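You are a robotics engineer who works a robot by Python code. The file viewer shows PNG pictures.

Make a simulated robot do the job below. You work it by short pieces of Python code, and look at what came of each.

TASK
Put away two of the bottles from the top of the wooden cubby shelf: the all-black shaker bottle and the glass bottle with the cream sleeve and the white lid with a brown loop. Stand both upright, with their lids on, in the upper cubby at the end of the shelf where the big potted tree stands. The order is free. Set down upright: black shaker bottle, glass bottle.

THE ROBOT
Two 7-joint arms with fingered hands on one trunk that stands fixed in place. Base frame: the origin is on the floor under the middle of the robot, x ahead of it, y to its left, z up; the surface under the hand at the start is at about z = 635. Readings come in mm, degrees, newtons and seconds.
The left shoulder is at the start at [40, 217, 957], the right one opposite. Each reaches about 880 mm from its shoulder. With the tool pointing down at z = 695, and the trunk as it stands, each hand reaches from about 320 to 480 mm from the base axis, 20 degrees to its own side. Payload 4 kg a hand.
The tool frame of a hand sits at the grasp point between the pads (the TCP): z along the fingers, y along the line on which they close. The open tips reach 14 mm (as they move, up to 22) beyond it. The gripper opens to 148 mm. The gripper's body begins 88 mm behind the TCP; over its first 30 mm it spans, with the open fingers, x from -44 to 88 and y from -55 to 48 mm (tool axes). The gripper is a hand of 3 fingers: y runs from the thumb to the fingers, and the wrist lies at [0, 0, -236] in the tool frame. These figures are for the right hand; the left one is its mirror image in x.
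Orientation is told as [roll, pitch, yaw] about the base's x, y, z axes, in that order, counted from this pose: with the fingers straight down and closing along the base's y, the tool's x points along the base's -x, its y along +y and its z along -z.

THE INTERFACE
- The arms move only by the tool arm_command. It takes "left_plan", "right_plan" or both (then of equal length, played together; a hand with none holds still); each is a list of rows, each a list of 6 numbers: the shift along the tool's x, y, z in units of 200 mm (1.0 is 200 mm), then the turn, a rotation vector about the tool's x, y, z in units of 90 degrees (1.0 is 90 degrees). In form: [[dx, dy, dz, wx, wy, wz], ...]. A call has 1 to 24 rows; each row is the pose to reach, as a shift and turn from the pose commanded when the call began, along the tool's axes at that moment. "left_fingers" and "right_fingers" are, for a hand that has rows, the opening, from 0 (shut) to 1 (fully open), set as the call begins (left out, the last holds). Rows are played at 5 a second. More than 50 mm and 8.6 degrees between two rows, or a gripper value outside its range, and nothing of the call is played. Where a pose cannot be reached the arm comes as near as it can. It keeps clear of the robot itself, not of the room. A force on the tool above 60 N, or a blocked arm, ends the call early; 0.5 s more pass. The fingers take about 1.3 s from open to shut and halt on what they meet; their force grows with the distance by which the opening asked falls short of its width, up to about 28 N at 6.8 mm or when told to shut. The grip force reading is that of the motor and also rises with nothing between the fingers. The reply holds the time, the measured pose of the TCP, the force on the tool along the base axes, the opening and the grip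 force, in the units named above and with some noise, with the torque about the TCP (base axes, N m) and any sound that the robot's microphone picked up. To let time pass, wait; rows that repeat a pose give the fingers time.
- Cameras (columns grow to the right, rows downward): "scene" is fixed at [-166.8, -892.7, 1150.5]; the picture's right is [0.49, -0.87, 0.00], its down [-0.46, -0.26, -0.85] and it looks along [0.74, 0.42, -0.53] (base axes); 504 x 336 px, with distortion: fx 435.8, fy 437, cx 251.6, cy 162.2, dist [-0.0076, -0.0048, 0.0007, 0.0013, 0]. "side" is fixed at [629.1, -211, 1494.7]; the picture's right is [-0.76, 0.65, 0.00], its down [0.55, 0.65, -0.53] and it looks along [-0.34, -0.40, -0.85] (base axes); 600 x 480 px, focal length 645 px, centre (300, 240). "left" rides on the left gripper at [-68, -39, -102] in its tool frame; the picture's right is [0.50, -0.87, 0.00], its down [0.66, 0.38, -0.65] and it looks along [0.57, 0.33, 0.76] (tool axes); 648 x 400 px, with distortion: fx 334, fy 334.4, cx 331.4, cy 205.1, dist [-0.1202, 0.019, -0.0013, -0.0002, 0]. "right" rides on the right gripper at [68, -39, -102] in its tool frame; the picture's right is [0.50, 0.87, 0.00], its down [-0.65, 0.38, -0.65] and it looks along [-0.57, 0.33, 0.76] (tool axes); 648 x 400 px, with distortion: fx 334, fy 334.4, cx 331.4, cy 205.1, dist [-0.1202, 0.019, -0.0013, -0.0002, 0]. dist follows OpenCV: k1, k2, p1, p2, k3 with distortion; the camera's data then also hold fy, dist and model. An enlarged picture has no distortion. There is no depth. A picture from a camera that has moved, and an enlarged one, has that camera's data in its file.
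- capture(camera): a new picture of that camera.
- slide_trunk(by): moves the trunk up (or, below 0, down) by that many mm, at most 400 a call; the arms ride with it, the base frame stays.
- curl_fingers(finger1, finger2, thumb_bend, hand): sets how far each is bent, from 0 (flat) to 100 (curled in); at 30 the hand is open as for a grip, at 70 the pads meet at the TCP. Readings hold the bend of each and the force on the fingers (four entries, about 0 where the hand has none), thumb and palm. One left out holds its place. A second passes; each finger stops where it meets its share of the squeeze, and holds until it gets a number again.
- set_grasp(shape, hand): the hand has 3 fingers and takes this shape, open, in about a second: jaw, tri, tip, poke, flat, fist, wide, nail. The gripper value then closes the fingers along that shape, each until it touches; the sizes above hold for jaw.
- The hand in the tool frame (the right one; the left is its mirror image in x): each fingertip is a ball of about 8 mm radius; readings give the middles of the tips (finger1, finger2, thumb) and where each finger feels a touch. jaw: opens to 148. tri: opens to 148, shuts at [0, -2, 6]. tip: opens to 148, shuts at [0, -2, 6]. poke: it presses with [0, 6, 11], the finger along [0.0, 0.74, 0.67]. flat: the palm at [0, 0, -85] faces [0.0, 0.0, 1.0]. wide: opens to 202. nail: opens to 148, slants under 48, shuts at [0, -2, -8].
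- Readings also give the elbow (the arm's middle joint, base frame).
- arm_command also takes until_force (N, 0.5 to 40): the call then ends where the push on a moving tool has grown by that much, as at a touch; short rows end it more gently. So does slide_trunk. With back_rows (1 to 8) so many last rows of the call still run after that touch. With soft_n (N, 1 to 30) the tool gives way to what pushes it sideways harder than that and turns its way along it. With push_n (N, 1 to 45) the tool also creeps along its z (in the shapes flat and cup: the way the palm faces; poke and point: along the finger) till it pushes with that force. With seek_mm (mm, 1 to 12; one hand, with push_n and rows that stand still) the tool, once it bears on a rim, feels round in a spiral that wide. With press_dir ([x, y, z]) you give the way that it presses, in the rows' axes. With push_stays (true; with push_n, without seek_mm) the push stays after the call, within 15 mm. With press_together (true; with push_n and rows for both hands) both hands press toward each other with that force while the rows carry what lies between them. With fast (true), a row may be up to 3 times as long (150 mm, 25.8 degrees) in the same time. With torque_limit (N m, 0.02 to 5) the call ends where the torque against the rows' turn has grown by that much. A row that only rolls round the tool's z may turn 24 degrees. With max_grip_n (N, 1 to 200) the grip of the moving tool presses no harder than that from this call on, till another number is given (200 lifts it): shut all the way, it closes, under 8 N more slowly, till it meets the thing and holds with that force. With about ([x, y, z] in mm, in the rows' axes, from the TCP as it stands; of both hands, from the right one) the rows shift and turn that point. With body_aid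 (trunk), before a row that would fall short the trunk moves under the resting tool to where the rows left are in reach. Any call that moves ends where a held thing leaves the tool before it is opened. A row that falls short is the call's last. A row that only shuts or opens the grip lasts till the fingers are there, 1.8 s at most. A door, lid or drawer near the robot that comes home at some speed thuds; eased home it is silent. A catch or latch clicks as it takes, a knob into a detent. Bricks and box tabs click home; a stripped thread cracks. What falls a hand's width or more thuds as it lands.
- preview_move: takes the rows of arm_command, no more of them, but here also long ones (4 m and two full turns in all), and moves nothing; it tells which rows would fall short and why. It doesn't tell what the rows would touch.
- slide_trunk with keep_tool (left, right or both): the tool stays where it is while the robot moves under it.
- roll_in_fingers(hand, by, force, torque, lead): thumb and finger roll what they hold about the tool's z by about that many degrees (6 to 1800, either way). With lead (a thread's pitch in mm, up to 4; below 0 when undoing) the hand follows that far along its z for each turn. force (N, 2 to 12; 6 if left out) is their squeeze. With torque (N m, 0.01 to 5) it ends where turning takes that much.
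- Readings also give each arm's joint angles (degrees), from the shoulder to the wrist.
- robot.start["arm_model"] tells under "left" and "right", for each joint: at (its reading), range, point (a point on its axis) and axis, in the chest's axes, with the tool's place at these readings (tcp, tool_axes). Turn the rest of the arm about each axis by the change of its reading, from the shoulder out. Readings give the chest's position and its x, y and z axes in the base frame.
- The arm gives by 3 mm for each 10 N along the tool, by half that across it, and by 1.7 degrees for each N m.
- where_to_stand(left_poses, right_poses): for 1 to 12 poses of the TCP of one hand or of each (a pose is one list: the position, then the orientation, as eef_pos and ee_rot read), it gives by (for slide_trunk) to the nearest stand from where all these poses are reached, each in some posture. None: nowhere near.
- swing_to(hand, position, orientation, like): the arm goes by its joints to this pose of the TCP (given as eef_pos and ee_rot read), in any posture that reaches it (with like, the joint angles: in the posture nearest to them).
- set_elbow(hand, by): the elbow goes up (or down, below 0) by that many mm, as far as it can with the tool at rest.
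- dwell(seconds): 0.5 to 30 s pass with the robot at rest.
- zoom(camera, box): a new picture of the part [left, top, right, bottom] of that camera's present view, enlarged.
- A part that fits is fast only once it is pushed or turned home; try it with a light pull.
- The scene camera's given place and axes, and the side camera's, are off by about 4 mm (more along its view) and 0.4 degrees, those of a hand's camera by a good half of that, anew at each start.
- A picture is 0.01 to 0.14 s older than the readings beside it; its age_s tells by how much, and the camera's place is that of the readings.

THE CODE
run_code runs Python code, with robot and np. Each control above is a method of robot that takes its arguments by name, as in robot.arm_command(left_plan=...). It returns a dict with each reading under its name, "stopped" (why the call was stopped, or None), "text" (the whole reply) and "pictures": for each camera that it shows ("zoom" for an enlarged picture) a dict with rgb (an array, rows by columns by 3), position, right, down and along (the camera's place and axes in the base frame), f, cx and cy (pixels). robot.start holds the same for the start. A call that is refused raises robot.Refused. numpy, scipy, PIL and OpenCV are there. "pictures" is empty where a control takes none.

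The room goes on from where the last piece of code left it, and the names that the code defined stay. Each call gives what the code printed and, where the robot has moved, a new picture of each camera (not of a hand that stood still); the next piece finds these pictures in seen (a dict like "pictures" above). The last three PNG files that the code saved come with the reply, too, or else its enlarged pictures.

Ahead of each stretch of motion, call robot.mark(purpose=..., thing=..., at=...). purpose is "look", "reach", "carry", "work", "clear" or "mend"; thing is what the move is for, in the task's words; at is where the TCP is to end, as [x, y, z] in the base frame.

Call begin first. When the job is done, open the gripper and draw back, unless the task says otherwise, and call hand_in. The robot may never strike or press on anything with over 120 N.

Request:
begin()

```text
The code runs in /workdir/runs/start0.
time_s: 0.0
left_eef_pos: [511.5, -104.7, 882.1]
left_ee_rot: [0.1, 0.1, 0.0]
left_force: [-0.5, 0.4, 0.4]
left_torque: [0.03, 0.0, 0.0]
left_width: 148.0
left_grip_force: 0.1
left_shape: jaw
left_bend: [30.0, 30.0, 30.0]
left_finger forces: [0.0, 0.0, 0.1, 0.0, 0.0, 0.1]
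left_fingertips: [[-70.7, 40.4, 6.6], [71.4, 41.9, 6.0], [0.4, -81.6, 5.7]]
left_joint angles: [115.3, -7.6, -101.9, 59.9, -96.2, 109.5, -60.4]
left_elbow: [365.6, 137.7, 1104.8]
right_eef_pos: [335.8, -484.2, 867.7]
right_ee_rot: [0.0, 0.1, 0.0]
right_force: [-0.2, 0.0, 0.2]
right_torque: [0.01, 0.0, 0.0]
right_width: 148.1
right_grip_force: 0.1
right_shape: jaw
right_bend: [30.0, 30.0, 30.0]
right_finger forces: [0.1, 0.0, 0.0, 0.0, 0.0, 0.1]
right_fingertips: [[71.1, 41.0, 5.9], [-70.0, 40.7, 6.0], [0.2, -82.3, 5.8]]
right_joint angles: [88.7, 83.5, -58.4, 110.6, -153.3, 164.3, 45.2]
right_elbow: [106.6, -576.8, 968.3]
trunk travel left (down, up): [-127.0, 379.0]
chest position: [3.0, -2.8, 956.1]
chest axes: [[1.0, 0.0002, -0.0038], [-0.0002, 1.0, 0.0027], [0.0038, -0.0027, 1.0]]
at 0 s; pictures: scene, right, left, side
```

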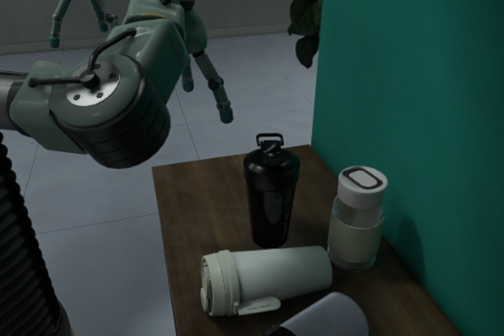

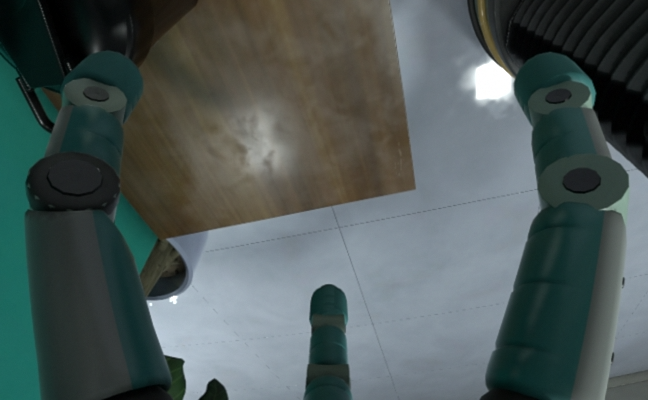

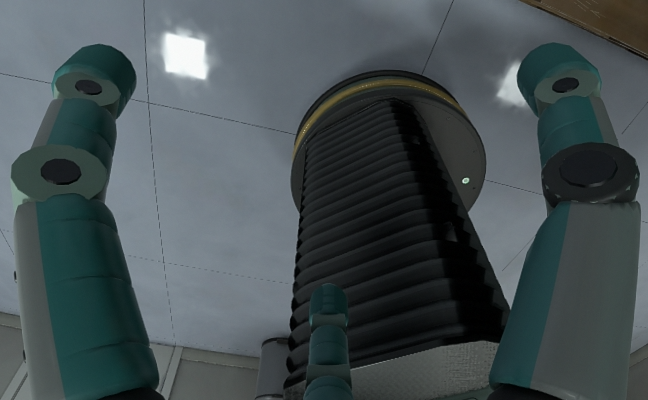

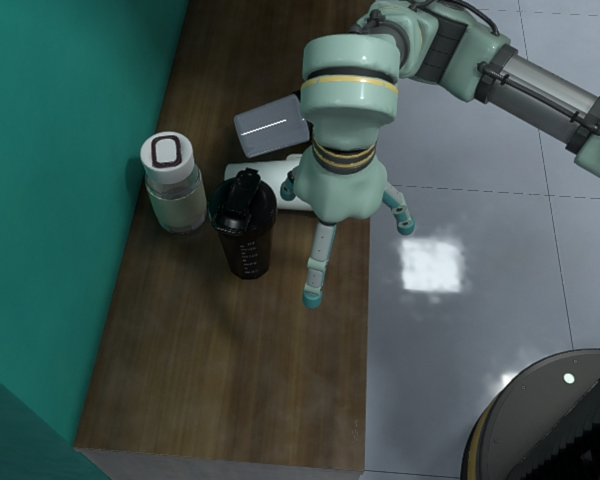

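```python
import numpy as np, cv2, json
from PIL import Image
s=robot.start
print(s.keys())
for k,v in s['pictures'].items():
    print(k,{a:(b if a!='rgb' else b.shape) for a,b in v.items()})
print(json.dumps(s['arm_model'],default=lambda o:o.tolist() if hasattr(o,'tolist') else str(o)))
for k,v in s['pictures'].items():
    im=Image.fromarray(v['rgb']); im=im.resize((im.width*2,im.height*2),Image.LANCZOS)
    if k!='left': im.save(f'{k}0.png')
```

```text
dict_keys(['stopped', 'text', 'time_s', 'left_eef_pos', 'left_ee_rot', 'left_force', 'left_torque', 'left_width', 'left_grip_force', 'left_shape', 'left_bend', 'left_finger forces', 'left_fingertips', 'left_joint angles', 'left_elbow', 'right_eef_pos', 'right_ee_rot', 'right_force', 'right_torque', 'right_width', 'right_grip_force', 'right_shape', 'right_bend', 'right_finger forces', 'right_fingertips', 'right_joint angles', 'right_elbow', 'trunk travel left (down, up)', 'chest position', 'chest axes', 'pictures', 'arm_model'])
scene {'position': array([-166.8, -892.7, 1150.5]), 'right': array([ 0.4895, -0.872 ,  0.    ]), 'down': array([-0.4599, -0.2582, -0.8496]), 'along': array([ 0.7409,  0.4159, -0.5274]), 'f': 435.8, 'cx': 251.6, 'cy': 162.2, 'fy': 437.0, 'dist': array([-0.0076, -0.0048,  0.0007,  0.0013,  0.    ]), 'model': 'radial', 'age_s': 0.092, 'rgb': (336, 504, 3)}
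right {'position': array([ 266.2, -522.5,  970.2]), 'right': array([-0.5005,  0.8658,  0.0019]), 'down': array([0.6555, 0.3776, 0.654 ]), 'along': array([ 0.5655,  0.3285, -0.7565]), 'f': 334.0, 'cx': 331.4, 'cy': 205.1, 'fy': 334.4, 'dist': array([-0.1202,  0.019 , -0.0013, -0.0002,  0.    ]), 'model': 'radial', 'age_s': 0.067, 'rgb': (400, 648, 3)}
left {'position': array([ 579.9, -143.7,  984.5]), 'right': array([-0.4989, -0.8666, -0.0012]), 'down': array([-0.6548,  0.3761,  0.6556]), 'along': array([-0.5678,  0.3279, -0.7551]), 'f': 334.0, 'cx': 331.4, 'cy': 205.1, 'fy': 334.4, 'dist': array([-0.1202,  0.019 , -0.0013, -0.0002,  0.    ]), 'model': 'radial', 'age_s': 0.096, 'rgb': (400, 648, 3)}
side {'position': array([ 629.1, -211. , 1494.7]), 'right': array([-0.7613,  0.6484,  0.    ]), 'down': array([ 0.5497,  0.6455, -0.5303]), 'along': array([-0.3438, -0.4037, -0.8478]), 'f': 645.3, 'cx': 300.0, 'cy': 240.0, 'age_s': 0.068, 'rgb': (480, 600, 3)}
{"left": {"at": [115.34, -7.64, -101.88, 59.9, -96.19, 109.54, -60.36], "range": [[-66.0, 170.0], [-23.0, 147.0], [-147.0, 147.0], [2.0, 144.0], [-164.0, 164.0], [-164.0, 164.0], [-172.0, 172.0]], "point": [[36.4, 149.0, 0.6], [36.4, 219.1, 0.4], [134.3, 204.7, 47.3], [362.1, 141.8, 149.5], [423.4, 72.5, 164.9], [503.4, -98.6, 166.3], [503.8, -98.9, 111.3]], "axis": [[0.0, -1.0, 0.0027], [-0.4314, 0.0024, 0.9021], [-0.8941, 0.1319, -0.4279], [0.4469, 0.2018, -0.8715], [-0.4236, 0.9058, -0.0075], [0.4247, 0.7549, 0.4997], [-0.0067, 0.0044, 1.0]], "slides": [false, false, false, false, false, false, false], "tcp": [505.0, -99.7, -69.4], "tool_axes": [[-1.0, -0.0002, -0.0067], [-0.0002, 1.0, -0.0044], [0.0067, -0.0044, -1.0]]}, "right": {"at": [88.73, 83.53, -58.45, 110.59, -153.33, 164.31, 45.21], "range": [[-66.0, 170.0],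 [-23.0, 147.0], [-147.0, 147.0], [2.0, 144.0], [-164.0, 164.0], [-164.0, 164.0], [-172.0, 172.0]], "point": [[36.4, -143.8, 1.3], [36.4, -214.0, 1.5], [48.7, -322.9, 1.6], [103.3, -574.0, 17.0], [183.2, -561.7, 64.6], [327.1, -478.5, 154.3], [327.5, -478.8, 99.3]], "axis": [[0.0, -1.0, 0.0027], [-0.0184, -0.0027, -0.9998], [0.1127, -0.9936, 0.0006], [-0.5042, -0.0567, 0.8617], [0.7619, 0.4406, 0.4748], [0.6132, 0.6124, -0.4989], [0.0067, -0.0046, -1.0]], "slides": [false, false, false, false, false, false, false], "tcp": [328.7, -479.6, -81.4], "tool_axes": [[-1.0, -0.0004, -0.0066], [-0.0003, 1.0, -0.0046], [0.0067, -0.0046, -1.0]]}}
at 0 s; pictures: scene0.png, right0.png, side0.png
```

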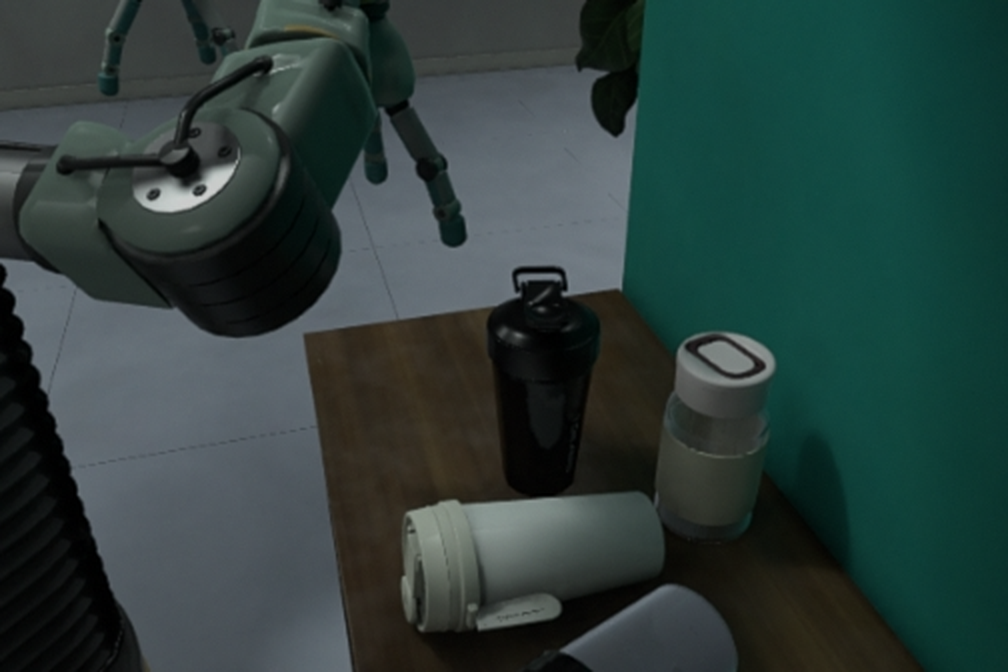

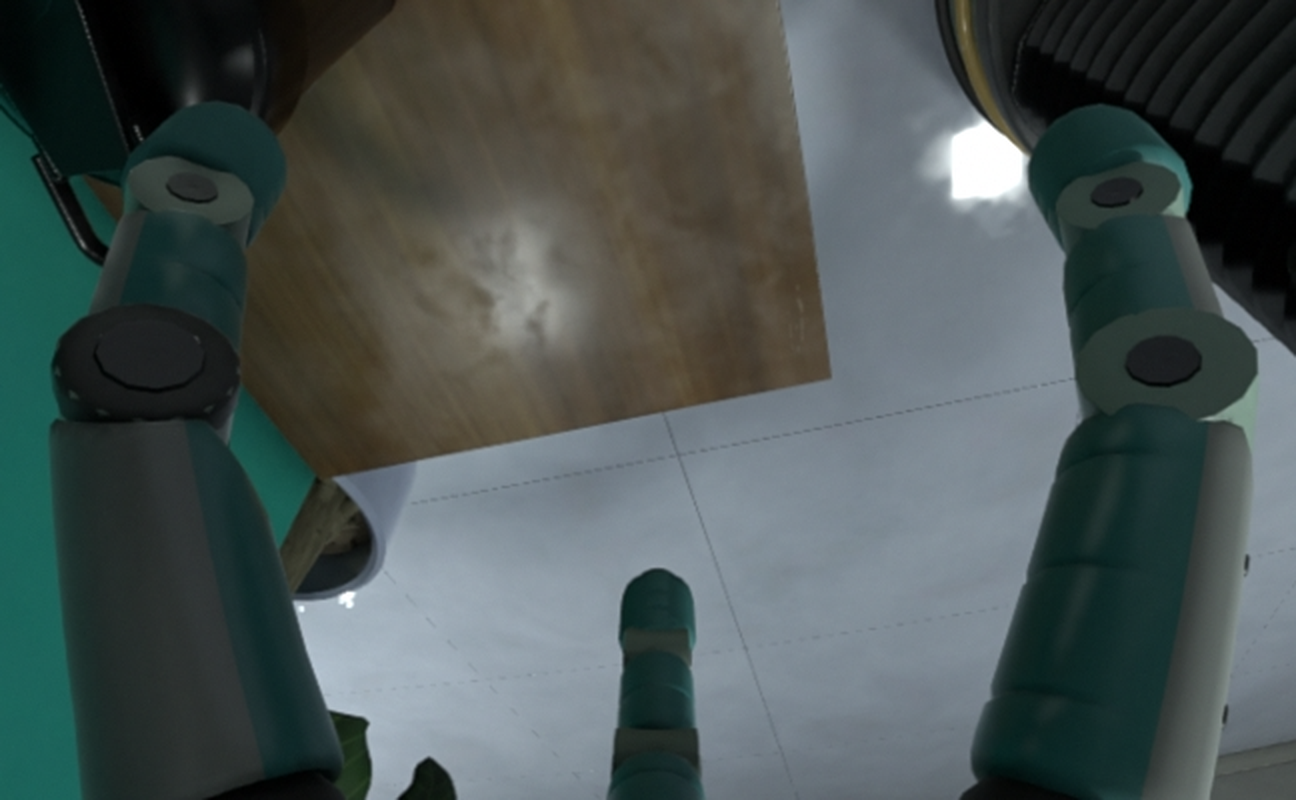

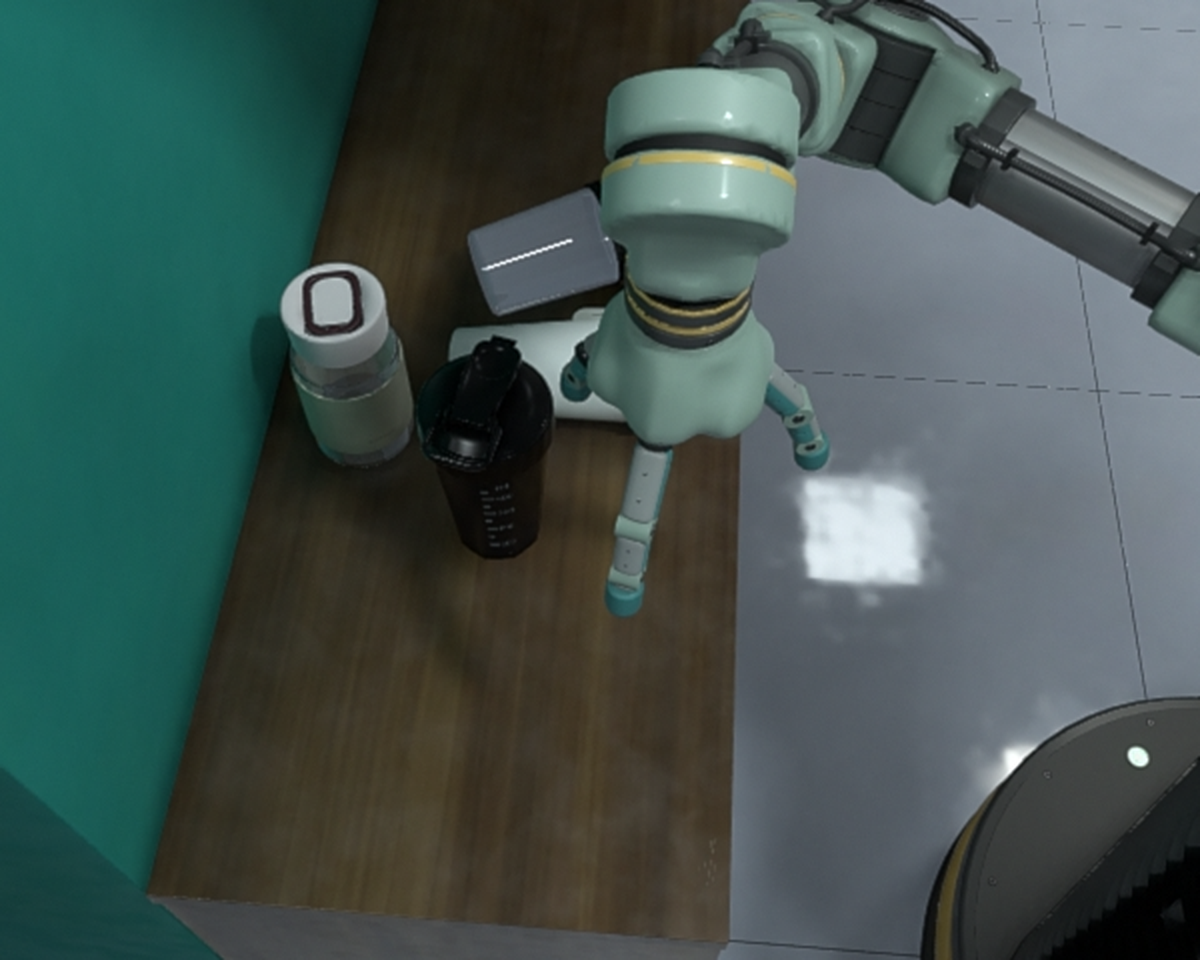

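```python
from scipy.spatial.transform import Rotation as Rot
np.set_printoptions(precision=1,suppress=True)
def ray(p,u,v):
    fx=p['f']; fy=p.get('fy',fx)
    if p.get('dist') is not None:
        K=np.array([[fx,0,p['cx']],[0,fy,p['cy']],[0,0,1]])
        x,y=cv2.undistortPointsIter(np.array([[[u,v]]],float),K,np.array(p['dist']),None,None,(3,100,1e-9))[0,0]
    else:
        x=(u-p['cx'])/fx;y=(v-p['cy'])/fy
    d=np.array(p['along'])+x*np.array(p['right'])+y*np.array(p['down'])
    return np.array(p['position'],float),d/np.linalg.norm(d)
def onz(p,u,v,z):
    o,d=ray(p,u,v); return o+d*(z-o[2])/d[2]
def onplane(p,u,v,pt,n):
    o,d=ray(p,u,v); return o+d*((np.array(pt)-o)@n)/(d@n)
def proj(p,X):
    X=np.atleast_2d(X)-p['position']
    c=np.c_[X@p['right'],X@p['down'],X@p['along']]
    fx=p['f']; fy=p.get('fy',fx)
    K=np.array([[fx,0,p['cx']],[0,fy,p['cy']],[0,0,1]])
    d=np.array(p['dist']) if p.get('dist') is not None else np.zeros(5)
    return cv2.projectPoints(c.astype(float),np.zeros(3),np.zeros(3),K,d)[0][:,0]
def tri(*obs):
    A=np.zeros((3,3));b=np.zeros(3);rs=[]
    for p,u,v in obs:
        o,d=ray(p,u,v);M=np.eye(3)-np.outer(d,d);A+=M;b+=M@o;rs.append((o,M))
    X=np.linalg.solve(A,b)
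    return X,[round(float(np.linalg.norm(M@(X-o))),1) for o,M in rs]
P0=s['pictures']; sc=P0['scene'];sd=P0['side'];rc=P0['right']
print('front corner',tri((sc,152,167),(sd,364.5,471),(rc,415.5,189)))
print('back corner',tri((sc,310,144.5),(sd,74,447),(rc,160,239)))
for uv in [(364.5,471),(370,220),(74,447),(190,0),(130,230)]:
    print(uv,onz(sd,*uv,635))
for uv in [(152,167),(176,335),(310,144.5),(462,335)]:
    print(uv,onz(sc,*uv,635))
print('glass top',tri((sc,363,178),(sd,166.5,151)))
print('pot', onz(rc,165,280,400), onz(rc,165,280,300))
z1=robot.zoom(camera='scene',box=[220,110,420,290])
z2=robot.zoom(camera='side',box=[120,110,300,300])
z3=robot.zoom(camera='side',box=[0,380,400,480])
```

```text
front corner (array([ 441.2, -297.7,  630.4]), [2.3, 3.7, 3.2])
back corner (array([ 711.2, -567.5,  629.2]), [4.5, 4.0, 0.5])
(364.5, 471) [ 444.2 -300.3  635. ]
(370, 220) [ 170.6 -576.4  635. ]
(74, 447) [ 712.8 -568.9  635. ]
(190, 0) [   76.1 -1207.8   635. ]
(130, 230) [ 473.7 -809.5  635. ]
(152, 167) [ 432.4 -304.3  635. ]
(176, 335) [ 115.9 -614.9  635. ]
(310, 144.5) [ 696. -569.  635.]
(462, 335) [ 307.9 -957.   635. ]
glass top (array([ 388.9, -776.6,  789.1]), [4.8, 4.8])
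pot [1187.1 -552.1  400. ] [1348.6 -557.3  300. ]
at 0 s; pictures: 002_zoom.png, 003_zoom.png, 004_zoom.png
```

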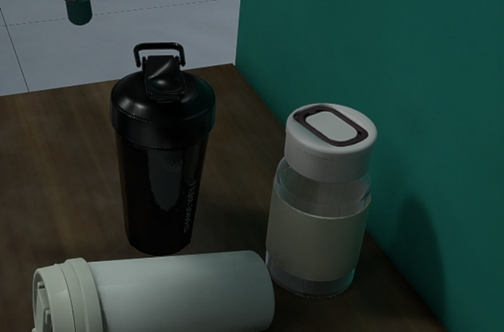

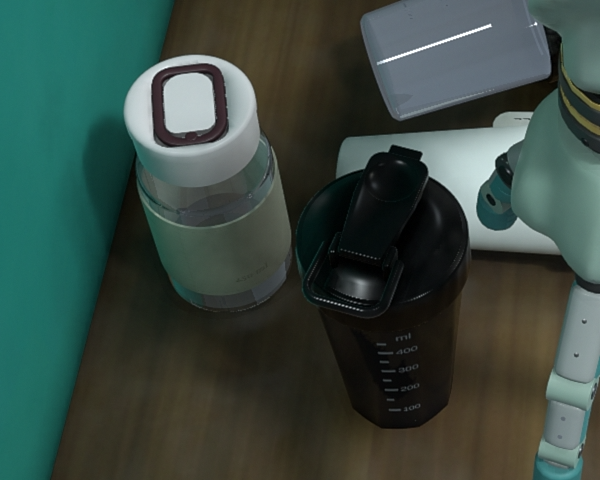

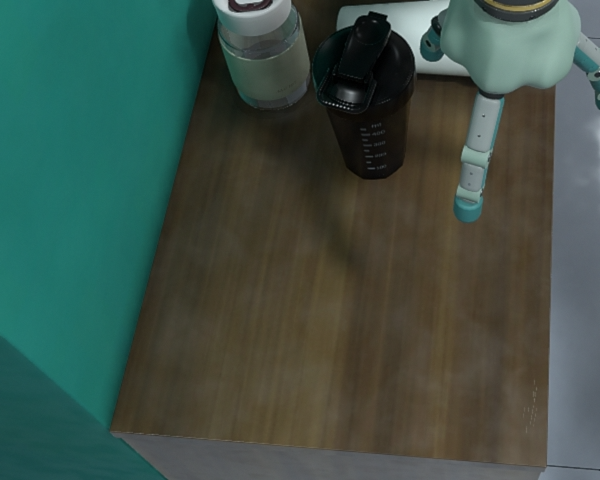

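```python
Z1=z1['pictures']['zoom'];Z2=z2['pictures']['zoom'];Z3=z3['pictures']['zoom']
print({a:b for a,b in Z1.items() if a!='rgb'})
z4=robot.zoom(camera='left',box=[488,0,648,100])
z5=robot.zoom(camera='right',box=[100,200,300,400])
z6=robot.zoom(camera='left',box=[0,250,648,400])
```

```text
{'position': array([-166.8, -892.7, 1150.5]), 'right': array([ 0.5, -0.9,  0. ]), 'down': array([-0.5, -0.3, -0.8]), 'along': array([ 0.7,  0.4, -0.5]), 'f': 804.8, 'cx': 125.7, 'cy': 96.2, 'age_s': 0.092}
at 0 s; pictures: 005_zoom.png, 006_zoom.png, 007_zoom.png
```

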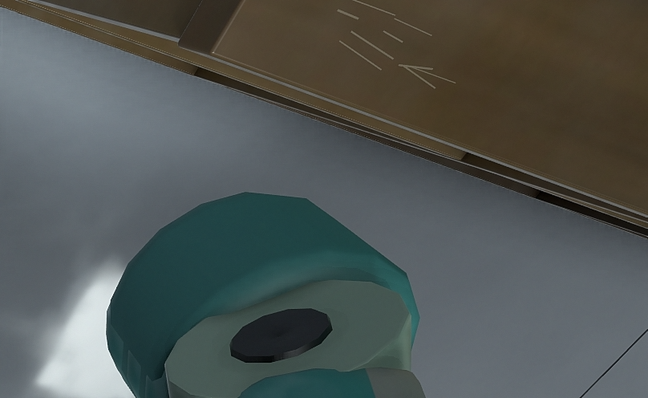

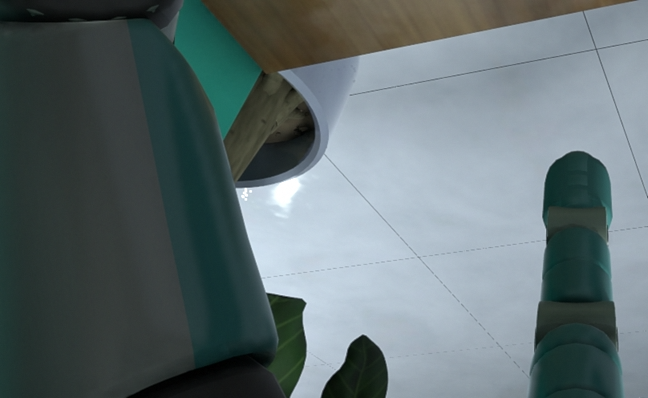

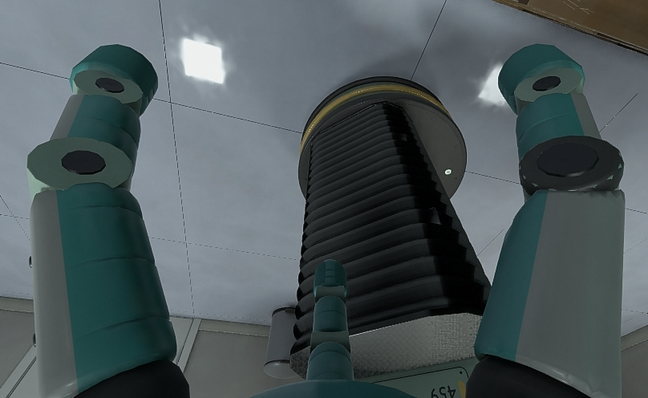

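```python
np.set_printoptions(precision=2,suppress=True)
AM=s['arm_model']
CH0=np.array(s['chest position']); CA=np.array(s['chest axes']).T
R0=np.diag([-1.,1,-1])
def rpy2R(r): return Rot.from_euler('xyz',r,degrees=True).as_matrix()@R0
def R2rpy(R): return Rot.from_matrix(R@R0.T).as_euler('xyz',degrees=True)
def rod(a,t):
    K=np.array([[0,-a[2],a[1]],[a[2],0,-a[0]],[-a[1],a[0],0]]);return np.eye(3)+np.sin(t)*K+(1-np.cos(t))*K@K
def fk(h,q,ch=None):
    m=AM[h]; ch=CH0 if ch is None else np.array(ch)
    R=np.eye(3);t=np.zeros(3);pts=[];axs=[]
    for i in range(7):
        a=np.array(m['axis'][i]);a=a/np.linalg.norm(a);p=np.array(m['point'][i])
        pts.append(ch+CA@(R@p+t));axs.append(CA@R@a)
        Ri=rod(a,np.radians(q[i]-m['at'][i]))
        t=t+R@(p-Ri@p);R=R@Ri
    return ch+CA@(R@np.array(m['tcp'])+t),CA@R@np.array(m['tool_axes']).T,np.array(pts),np.array(axs)
for h in('left','right'):
    p,R,pts,ax=fk(h,s[h+'_joint angles']);print(p,R2rpy(R));print(pts)
p,R,pts,ax=fk('right',[0,0,0,0,0,0,0]);print(p,R,pts,ax)
# shelf frame
C=np.array([441.,-299.,0]);U=np.array([-1,-1,0])/2**.5;V=np.array([1,-1,0])/2**.5;W=np.array([0,0,1.])
SM=np.c_[U,V,W]
def toS(X): return (np.array(X)-C)@SM
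def toB(x): return C+np.array(x)@SM.T
print(np.linalg.det(SM))
print('glass lid',toS(tri((Z1,331,124),(Z2,190,103))[0]),tri((Z1,331,124),(Z2,190,103)))
print('shaker loop L',tri((Z1,136,45),(Z2,378,312)), 'R',tri((Z1,183,45),(Z2,307,297)))
print('shaker spout',tri((Z1,166,92),(Z2,406,150)))
```

```text
[ 508.12 -101.9   884.2 ] [-0.11 -0.17  0.01]
[[  39.37  146.21  956.96]
 [  39.36  216.31  956.95]
 [ 137.48  201.87 1003.38]
 [ 365.8   138.92 1104.39]
 [ 427.23   69.64 1119.33]
 [ 507.41 -101.39 1119.91]
 [ 507.6  -101.55 1064.91]]
[ 331.61 -481.86  872.22] [-0.09 -0.18  0.1 ]
[[  39.43 -146.6   956.87]
 [  39.45 -216.8   956.88]
 [  51.83 -325.69  956.64]
 [ 106.66 -576.79  971.14]
 [ 186.72 -564.55 1018.5 ]
 [ 330.85 -481.47 1107.93]
 [ 331.06 -481.6  1052.93]]
[  39.49 -216.77   78.13] [[-0.  1. -0.]
 [ 1.  0.  0.]
 [ 0. -0. -1.]] [[  39.43 -146.6   956.87]
 [  39.46 -216.8   956.87]
 [  39.49 -216.84  847.28]
 [  69.58 -216.8   591.61]
 [  39.58 -216.83  502.72]
 [  39.57 -216.79  313.84]
 [  39.5  -216.78  258.84]] [[ 0.   -1.    0.  ]
 [-1.   -0.    0.  ]
 [-0.    0.   -1.  ]
 [ 0.   -1.   -0.  ]
 [-0.    0.   -1.  ]
 [ 0.   -0.87 -0.5 ]
 [-0.    0.   -1.  ]]
0.9999999999999999
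glass lid [374.16 300.65 790.06] (array([ 389.02, -776.16,  790.06]), [4.8, 4.8])
shaker loop L (array([ 399.18, -590.13,  807.87]), [4.1, 4.1]) R (array([ 421.48, -623.86,  805.63]), [1.7, 1.7])
shaker spout (array([ 328.68, -656.14,  815.82]), [4.3, 4.3])
at 0 s; pictures: none, as the robot has not moved
```

```python
from scipy.optimize import least_squares
def ik(h,p,R,q0,ch=None,wq=0.02):
    rg=np.array(AM[h]['range'])
    def f(q):
        pp,RR,_,_=fk(h,q,ch)
        return np.r_[pp-p,Rot.from_matrix(RR@R.T).as_rotvec()*300,wq*(q-q0)]
    r=least_squares(f,np.clip(q0,rg[:,0]+3.1,rg[:,1]-3.1),bounds=(rg[:,0]+3,rg[:,1]-3))
    return r.x,np.linalg.norm(r.fun[:6])
CAM={'left':(np.array([-68,-39,-102.]),np.array([[0.5,-0.866,0],[0.655,0.378,-0.654],[0.567,0.327,0.756]]).T),
     'right':(np.array([68,-39,-102.]),np.array([[0.5,0.866,0],[-0.655,0.378,-0.654],[-0.567,0.327,0.756]]).T)}
def lookpose(h,c,t,roll):
    a=(t-c)/np.linalg.norm(t-c);r=np.cross(a,W);r/=np.linalg.norm(r);d=np.cross(a,r)
    Rc=np.c_[r,d,a]@rod([0,0,1],np.radians(roll))
    R=Rot.from_matrix(Rc@CAM[h][1].T).as_matrix()
    return c-R@CAM[h][0],R
qL=np.array(s['left_joint angles']);RL=rpy2R(s['left_ee_rot'])
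for cs in [(-90,-300,760),(-120,-260,720)]:
  for roll in range(-180,180,30):
    p,R=lookpose('left',toB(cs),toB([190,60,540]),roll)
    q,e=ik('left',p,R,qL)
    print(cs,roll,'tcpS',toS(p).round(),'z',(R[:,2]@SM),'turn',round(np.degrees(Rot.from_matrix(R@RL.T).magnitude())),q.round(),round(e,1),'dq',np.abs(q-qL).max().round())
```

```text
(-90, -300, 760) -180 tcpS [ -21. -211.  697.] z [ 0.24  0.31 -0.92] turn 128 [  61.    1.  -72.  123. -161.  122.  104.] 0.0 dq 164.0
(-90, -300, 760) -150 tcpS [ -24. -208.  698.] z [ 0.01  0.54 -0.84] turn 112 [  93.   -5. -106.  133. -161.   95.  136.] 0.1 dq 196.0
(-90, -300, 760) -120 tcpS [ -25. -206.  701.] z [-0.12  0.77 -0.62] turn 99 [ 118.  -20. -119.  134. -161.   85.  146.] 55.3 dq 206.0
(-90, -300, 760) -90 tcpS [ -25. -204.  704.] z [-0.1   0.94 -0.33] turn 92 [ -39.  -20.  -28.  133. -161.   47.  -62.] 73.1 dq 154.0
(-90, -300, 760) -60 tcpS [ -23. -203.  708.] z [ 0.06  1.   -0.03] turn 93 [ -28.  -14.  -32.  133. -161.   49.  -75.] 0.0 dq 143.0
(-90, -300, 760) -30 tcpS [ -20. -204.  710.] z [0.31 0.93 0.18] turn 101 [  -2.   14.  -50.  123. -132.   16.  -78.] 0.0 dq 118.0
(-90, -300, 760) 0 tcpS [ -17. -206.  711.] z [0.59 0.76 0.26] turn 114 [  39.   28.  -91.  113. -121.  -23.  -69.] 0.0 dq 133.0
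(-90, -300, 760) 30 tcpS [ -14. -209.  710.] z [0.83 0.53 0.18] turn 131 [  62.   24. -111.  104. -132.  -39.  -61.] 0.0 dq 149.0
(-90, -300, 760) 60 tcpS [ -13. -212.  707.] z [ 0.95  0.3  -0.03] turn 151 [  80.   17. -123.  100. -140.  -46.  -65.] 0.0 dq 155.0
(-90, -300, 760) 90 tcpS [ -13. -213.  704.] z [ 0.93  0.14 -0.33] turn 171 [  95.    8. -132.  100. -146.  -44.  -75.] 0.0 dq 154.0
(-90, -300, 760) 120 tcpS [ -15. -214.  701.] z [ 0.78  0.08 -0.62] turn 168 [ 113.   -6. -144.  105.   26.   38.   58.] 0.0 dq 122.0
(-90, -300, 760) 150 tcpS [ -18. -213.  698.] z [ 0.53  0.14 -0.84] turn 147 [ 123.  -12. -141.  113.   24.   16.   56.] 0.0 dq 120.0
(-120, -260, 720) -180 tcpS [ -39. -176.  665.] z [ 0.32  0.33 -0.89] turn 123 [  53.    3.  -66.  115. -161.  115.   87.] 0.0 dq 147.0
(-120, -260, 720) -150 tcpS [ -42. -173.  666.] z [ 0.11  0.58 -0.81] turn 107 [  98.   -3. -118.  126. -161.   69.  144.] 1.9 dq 204.0
(-120, -260, 720) -120 tcpS [ -43. -171.  669.] z [-0.    0.81 -0.59] turn 96 [ 116.  -20. -126.  124. -161.   70.  146.] 80.1 dq 207.0
(-120, -260, 720) -90 tcpS [ -42. -169.  672.] z [ 0.02  0.96 -0.28] turn 92 [ -25.  -20.  -23.  125. -161.   56.  -58.] 47.2 dq 140.0
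(-120, -260, 720) -60 tcpS [ -41. -169.  676.] z [0.17 0.99 0.02] turn 95 [ 30.  21. -89. 121. -38. -46. -97.] 0.0 dq 156.0
(-120, -260, 720) -30 tcpS [ -38. -170.  678.] z [0.4  0.88 0.24] turn 105 [  26.   23.  -79.  108. -112.  -19.  -60.] 0.0 dq 129.0
(-120, -260, 720) 0 tcpS [ -35. -173.  679.] z [0.66 0.68 0.32] turn 119 [  49.   21. -103.   94. -125.  -47.  -43.] 0.0 dq 156.0
(-120, -260, 720) 30 tcpS [ -33. -175.  678.] z [0.87 0.43 0.24] turn 137 [  63.   15. -116.   83. -133.  -63.  -43.] 0.0 dq 172.0
(-120, -260, 720) 60 tcpS [ -32. -178.  675.] z [0.98 0.2  0.02] turn 157 [  75.    8. -125.   77. -138.  -69.  -52.] 0.0 dq 179.0
(-120, -260, 720) 90 tcpS [ -32. -180.  672.] z [ 0.96  0.05 -0.28] turn 178 [  88.    2. -133.   79. -145.  -65.  -68.] 0.0 dq 174.0
(-120, -260, 720) 120 tcpS [ -34. -180.  668.] z [ 0.81  0.02 -0.59] turn 161 [ 102.   -5. -141.   88.    5.   50.   62.] 0.0 dq 122.0
(-120, -260, 720) 150 tcpS [ -36. -179.  666.] z [ 0.58  0.12 -0.81] turn 141 [ 113.  -10. -142.  101.    7.   25.   57.] 0.0 dq 117.0
at 0 s; pictures: none, as the robot has not moved
```

```python
pL,RLk=lookpose('left',toB([-140,-350,760]),toB([190,60,570]),-10)
qLk,e=ik('left',pL,RLk,qL);print(qLk,e,pL,toS(pL),R2rpy(RLk))
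for t in np.linspace(0,1,7):
    p,R,pts,_=fk('left',qL+(qLk-qL)*t);print(toS(p).round(),'wrist',toS(pts[5]).round(),'elbow',toS(pts[3]).round())
def pose(r,h): return np.array(r[h+'_eef_pos']),rpy2R(r[h+'_ee_rot'])
def torow(p0,Ra,p,R): return list(Ra.T@(p-p0)/200)+list(Rot.from_matrix(Ra.T@R).as_rotvec()/(np.pi/2))
p0,Ra=pose(s,'left')
r=robot.preview_move(left_plan=[torow(p0,Ra,pL,RLk)]);print(r['text'])
```

```text
[  35.49   36.58  -91.28  117.74 -119.04  -34.33  -59.28] 0.019746450458335417 [306.85 -74.99 723.34] [ -63.54 -253.26  723.34] [-120.1   -45.84   35.72]
[-187.  -92.  884.] wrist [-187.  -93. 1120.] elbow [-256. -363. 1104.]
[-209.  -58.  781.] wrist [-230. -107. 1010.] elbow [-312. -373. 1028.]
[-193.  -45.  696.] wrist [-252. -143.  903.] elbow [-350. -401.  944.]
[-152.  -58.  647.] wrist [-254. -199.  806.] elbow [-371. -446.  863.]
[-106.  -98.  638.] wrist [-240. -271.  727.] elbow [-375. -507.  791.]
[ -74. -164.  667.] wrist [-213. -354.  671.] elbow [-365. -579.  736.]
[ -64. -253.  723.] wrist [-180. -441.  641.] elbow [-345. -658.  703.]
left hand would fall short: row 1 (row 1: the arm would meet the robot's body; short by 24.0 mm and 10.0 degrees; the last pose is in reach with the trunk moved by 50.0 mm; with body_aid the robot looks for a place from which the rows are in reach)
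left fingertips at the last pose, as now bent (base frame): [[380.0, -52.0, 752.0], [300.0, -110.0, 650.0], [242.0, -76.0, 775.0]]
at 0 s; pictures: scene, side
```

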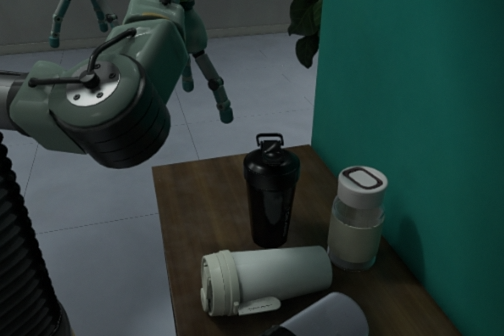

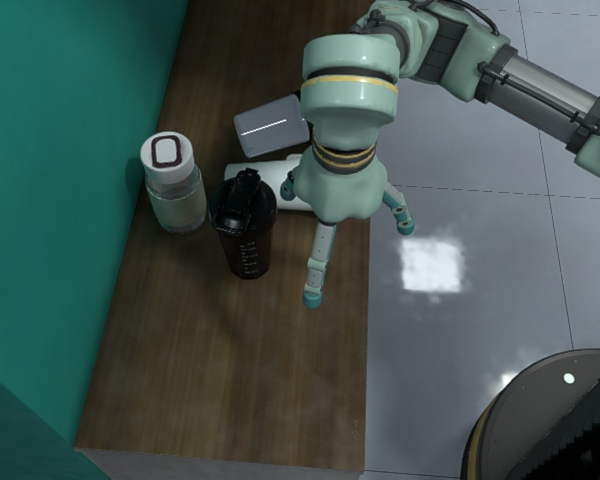

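```python
for cs,roll in [((-160,-290,760),-10),((-160,-290,760),0),((-140,-280,760),10),((-130,-280,780),0),((-120,-300,780),20)]:
    pL,RLk=lookpose('left',toB(cs),toB([190,60,570]),roll)
    qLk,e=ik('left',pL,RLk,qL);print(cs,roll,qLk.round(),round(e,1),toS(pL).round(),'wrist',toS(fk('left',qLk)[2][5]).round())
    r=robot.preview_move(left_plan=[torow(p0,Ra,pL,RLk)]);print(r['text'][:300])
lc=P0['left']
for uv in [(292,180),(487,170),(400,71),(330,92),(470,122)]:
    print(uv,[ (z,onz(lc,*uv,z)[:2].round(),np.linalg.norm(onz(lc,*uv,z)[:2]).round()) for z in (0,100,200)])
```

```text
(-160, -290, 760) -10 [  48.   31.  -98.  107. -121.  -39.  -43.] 0.0 [ -74. -203.  721.] wrist [-211. -378.  643.]
every row is in reach
left fingertips at the last pose, as now bent (base frame): [[425.0, -89.0, 750.0], [340.0, -136.0, 647.0], [285.0, -98.0, 772.0]]
(-160, -290, 760) 0 [  54.   29. -104.  103. -125.  -47.  -41.] 0.0 [ -73. -203.  721.] wrist [-230. -360.  641.]
every row is in reach
left fingertips at the last pose, as now bent (base frame): [[419.0, -94.0, 762.0], [348.0, -136.0, 646.0], [277.0, -94.0, 761.0]]
(-140, -280, 760) 10 [  58.   25. -107.   99. -128.  -49.  -43.] 0.0 [ -54. -194.  719.] wrist [-228. -334.  644.]
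every row is in reach
left fingertips at the last pose, as now bent (base frame): [[405.0, -118.0, 771.0], [352.0, -156.0, 644.0], [265.0, -111.0, 748.0]]
(-130, -280, 780) 0 [  52.   28.  -99.  109. -123.  -34.  -51.] 0.0 [ -47. -193.  734.] wrist [-202. -357.  667.]
every row is in reach
left fingertips at the last pose, as now bent (base frame): [[408.0, -120.0, 775.0], [339.0, -158.0, 657.0], [266.0, -124.0, 775.0]]
(-120, -300, 780) 20 [  61.   27. -108.  106. -130.  -42.  -53.] 0.0 [ -39. -211.  734.] wrist [-224. -344.  674.]
every row is in reach
left fingertips at the last pose, as now bent (base frame): [[374.0, -120.0, 796.0], [341.0, -151.0, 661.0], [239.0, -110.0, 751.0]]
(292, 180) [(0, array([ 17., 348.]), np.float64(349.0)), (100, array([ 74., 298.]), np.float64(308.0)), (200, array([132., 248.]), np.float64(281.0))]
(487, 170) [(0, array([-298., -296.]), np.float64(420.0)), (100, array([-208., -281.]), np.float64(350.0)), (200, array([-119., -265.]), np.float64(291.0))]
(400, 71) [(0, array([ 192., -152.]), np.float64(245.0)), (100, array([ 231., -151.]), np.float64(276.0)), (200, array([ 271., -150.]), np.float64(310.0))]
(330, 92) [(0, array([237.,  60.]), np.float64(244.0)), (100, array([272.,  39.]), np.float64(274.0)), (200, array([306.,  19.]), np.float64(307.0))]
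(470, 122) [(0, array([ -75., -291.]), np.float64(301.0)), (100, array([  -8., -276.]), np.float64(276.0)), (200, array([  58., -261.]), np.float64(268.0))]
at 0 s; pictures: scene, side
```

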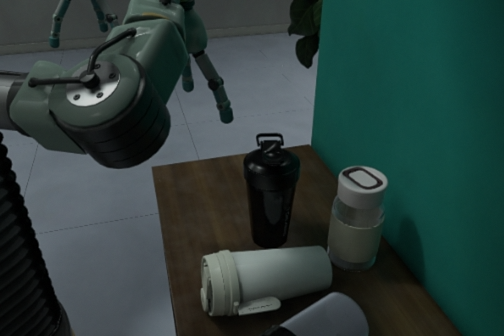

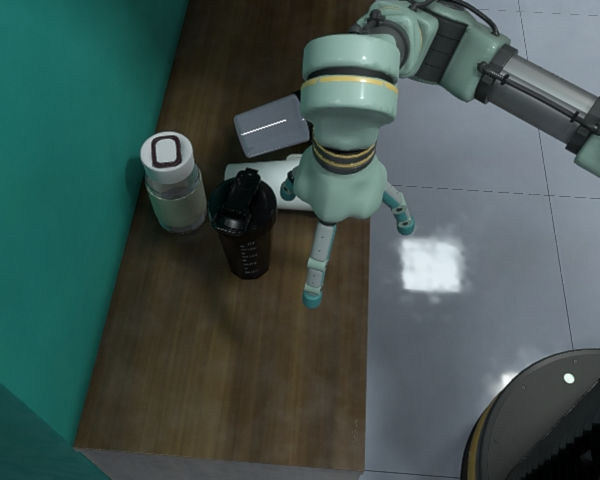

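```python
from scipy.spatial.transform import Slerp
def line_rows(p0,Ra,p1,R1,n=None,step=35,astep=7.0):
    d=np.linalg.norm(p1-p0);rv=Rot.from_matrix(Ra.T@R1).as_rotvec();a=np.degrees(np.linalg.norm(rv))
    if n is None: n=max(2,int(np.ceil(max(d/step,a/astep)))+1)
    w=np.ones(n)
    if n>=4: w[0]=w[-1]=0.5
    ts=np.cumsum(w)/w.sum()
    return [list(Ra.T@(p1-p0)*t/200)+list(rv*t/(np.pi/2)) for t in ts]
pL,RLk=lookpose('left',toB((-160,-290,760)),toB([190,60,570]),-10)
rows=line_rows(p0,Ra,pL,RLk);print(len(rows))
pv=robot.preview_move(left_plan=rows);print(pv['text'][:300])
if 'every row is in reach' in pv['text']:
    robot.mark(purpose='look',thing='upper cubby at the tree end of the shelf',at=list(pL))
    r=robot.arm_command(left_plan=rows);print(r['text'])
```

```text
18
every row is in reach
left fingertips at the last pose, as now bent (base frame): [[425.0, -89.0, 750.0], [340.0, -136.0, 647.0], [285.0, -98.0, 772.0]]
time_s: 4.8
left_eef_pos: [350.2, -101.4, 719.8]
left_ee_rot: [-118.6, -46.5, 28.6]
left_force: [0.1, -0.4, 0.1]
left_torque: [-0.02, -0.05, 0.03]
left_width: 148.0
left_grip_force: 0.1
left_shape: jaw
left_bend: [30.0, 30.0, 30.0]
left_finger forces: [0.0, 0.0, 0.0, 0.0, 0.0, 0.0]
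left_fingertips: [[-70.7, 40.4, 6.6], [71.4, 41.9, 6.0], [0.4, -81.6, 5.7]]
left_joint angles: [38.2, 31.5, -84.9, 108.3, -141.5, -31.4, -31.0]
left_elbow: [243.3, 382.3, 700.4]
right_eef_pos: [336.2, -484.2, 868.0]
right_ee_rot: [0.1, 0.1, 0.0]
right_force: [-0.3, 0.1, -0.4]
right_torque: [0.0, 0.0, 0.01]
right_width: 148.1
right_grip_force: 0.1
right_shape: jaw
right_bend: [30.0, 30.0, 30.0]
right_finger forces: [0.0, 0.0, 0.0, 0.0, 0.0, 0.1]
right_fingertips: [[71.1, 41.0, 5.9], [-70.0, 40.7, 6.0], [0.2, -82.3, 5.8]]
right_joint angles: [88.7, 83.4, -58.6, 110.1, -153.4, 164.3, 44.9]
right_elbow: [106.7, -574.9, 972.6]
left joints allow a turn about the tool's z of: [160.0, -220.0]
trunk travel left (down, up): [-127.0, 379.0]
chest position: [1.9, -1.0, 955.9]
chest axes: [[1.0, 0.0, -0.003], [0.0, 1.0, 0.0015], [0.003, -0.0015, 1.0]]
at 5 s; pictures: scene, left, side
```

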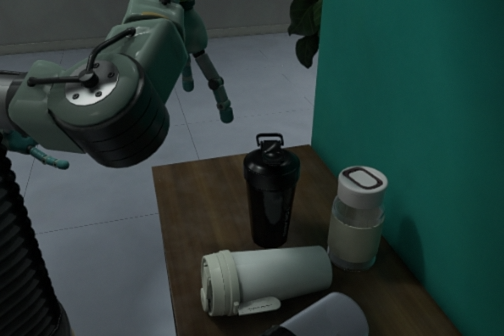

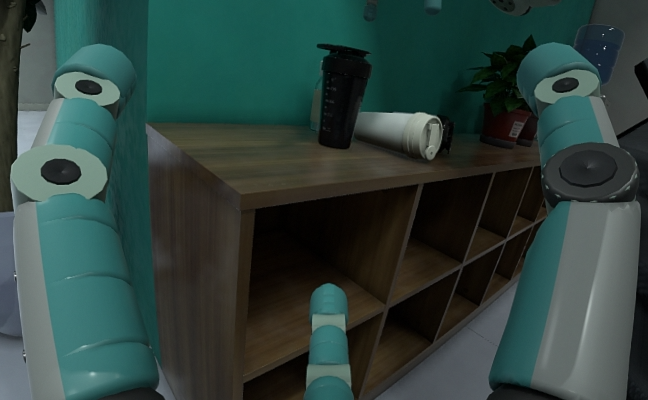

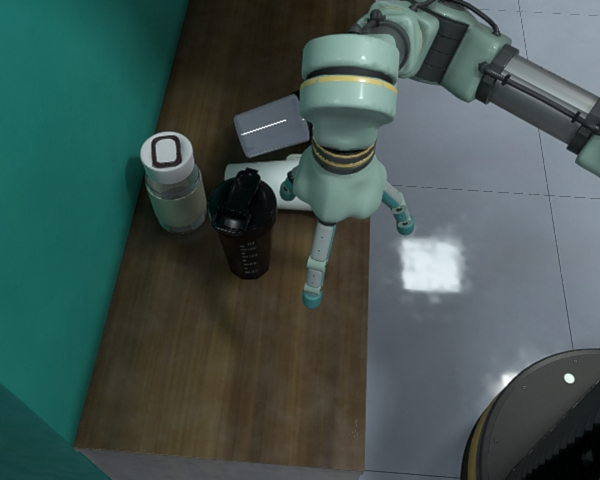

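```python
L1=seen['left']
def zoomp(cam,box,name=None,g=1.0):
    z=robot.zoom(camera=cam,box=box)['pictures']['zoom']
    if name:
        im=(255*(z['rgb']/255.)**g).astype(np.uint8)
        Image.fromarray(im).resize((im.shape[1]*2,im.shape[0]*2),Image.LANCZOS).save(name)
    return z
ZL1=zoomp('left',[130,100,560,400],'a.png',0.6)
ZL2=zoomp('left',[270,25,480,175],'b.png',0.6)
ZL3=zoomp('left',[420,0,648,170],'c.png',0.6)
```

```text
at 5 s; pictures: a.png, b.png, c.png
```

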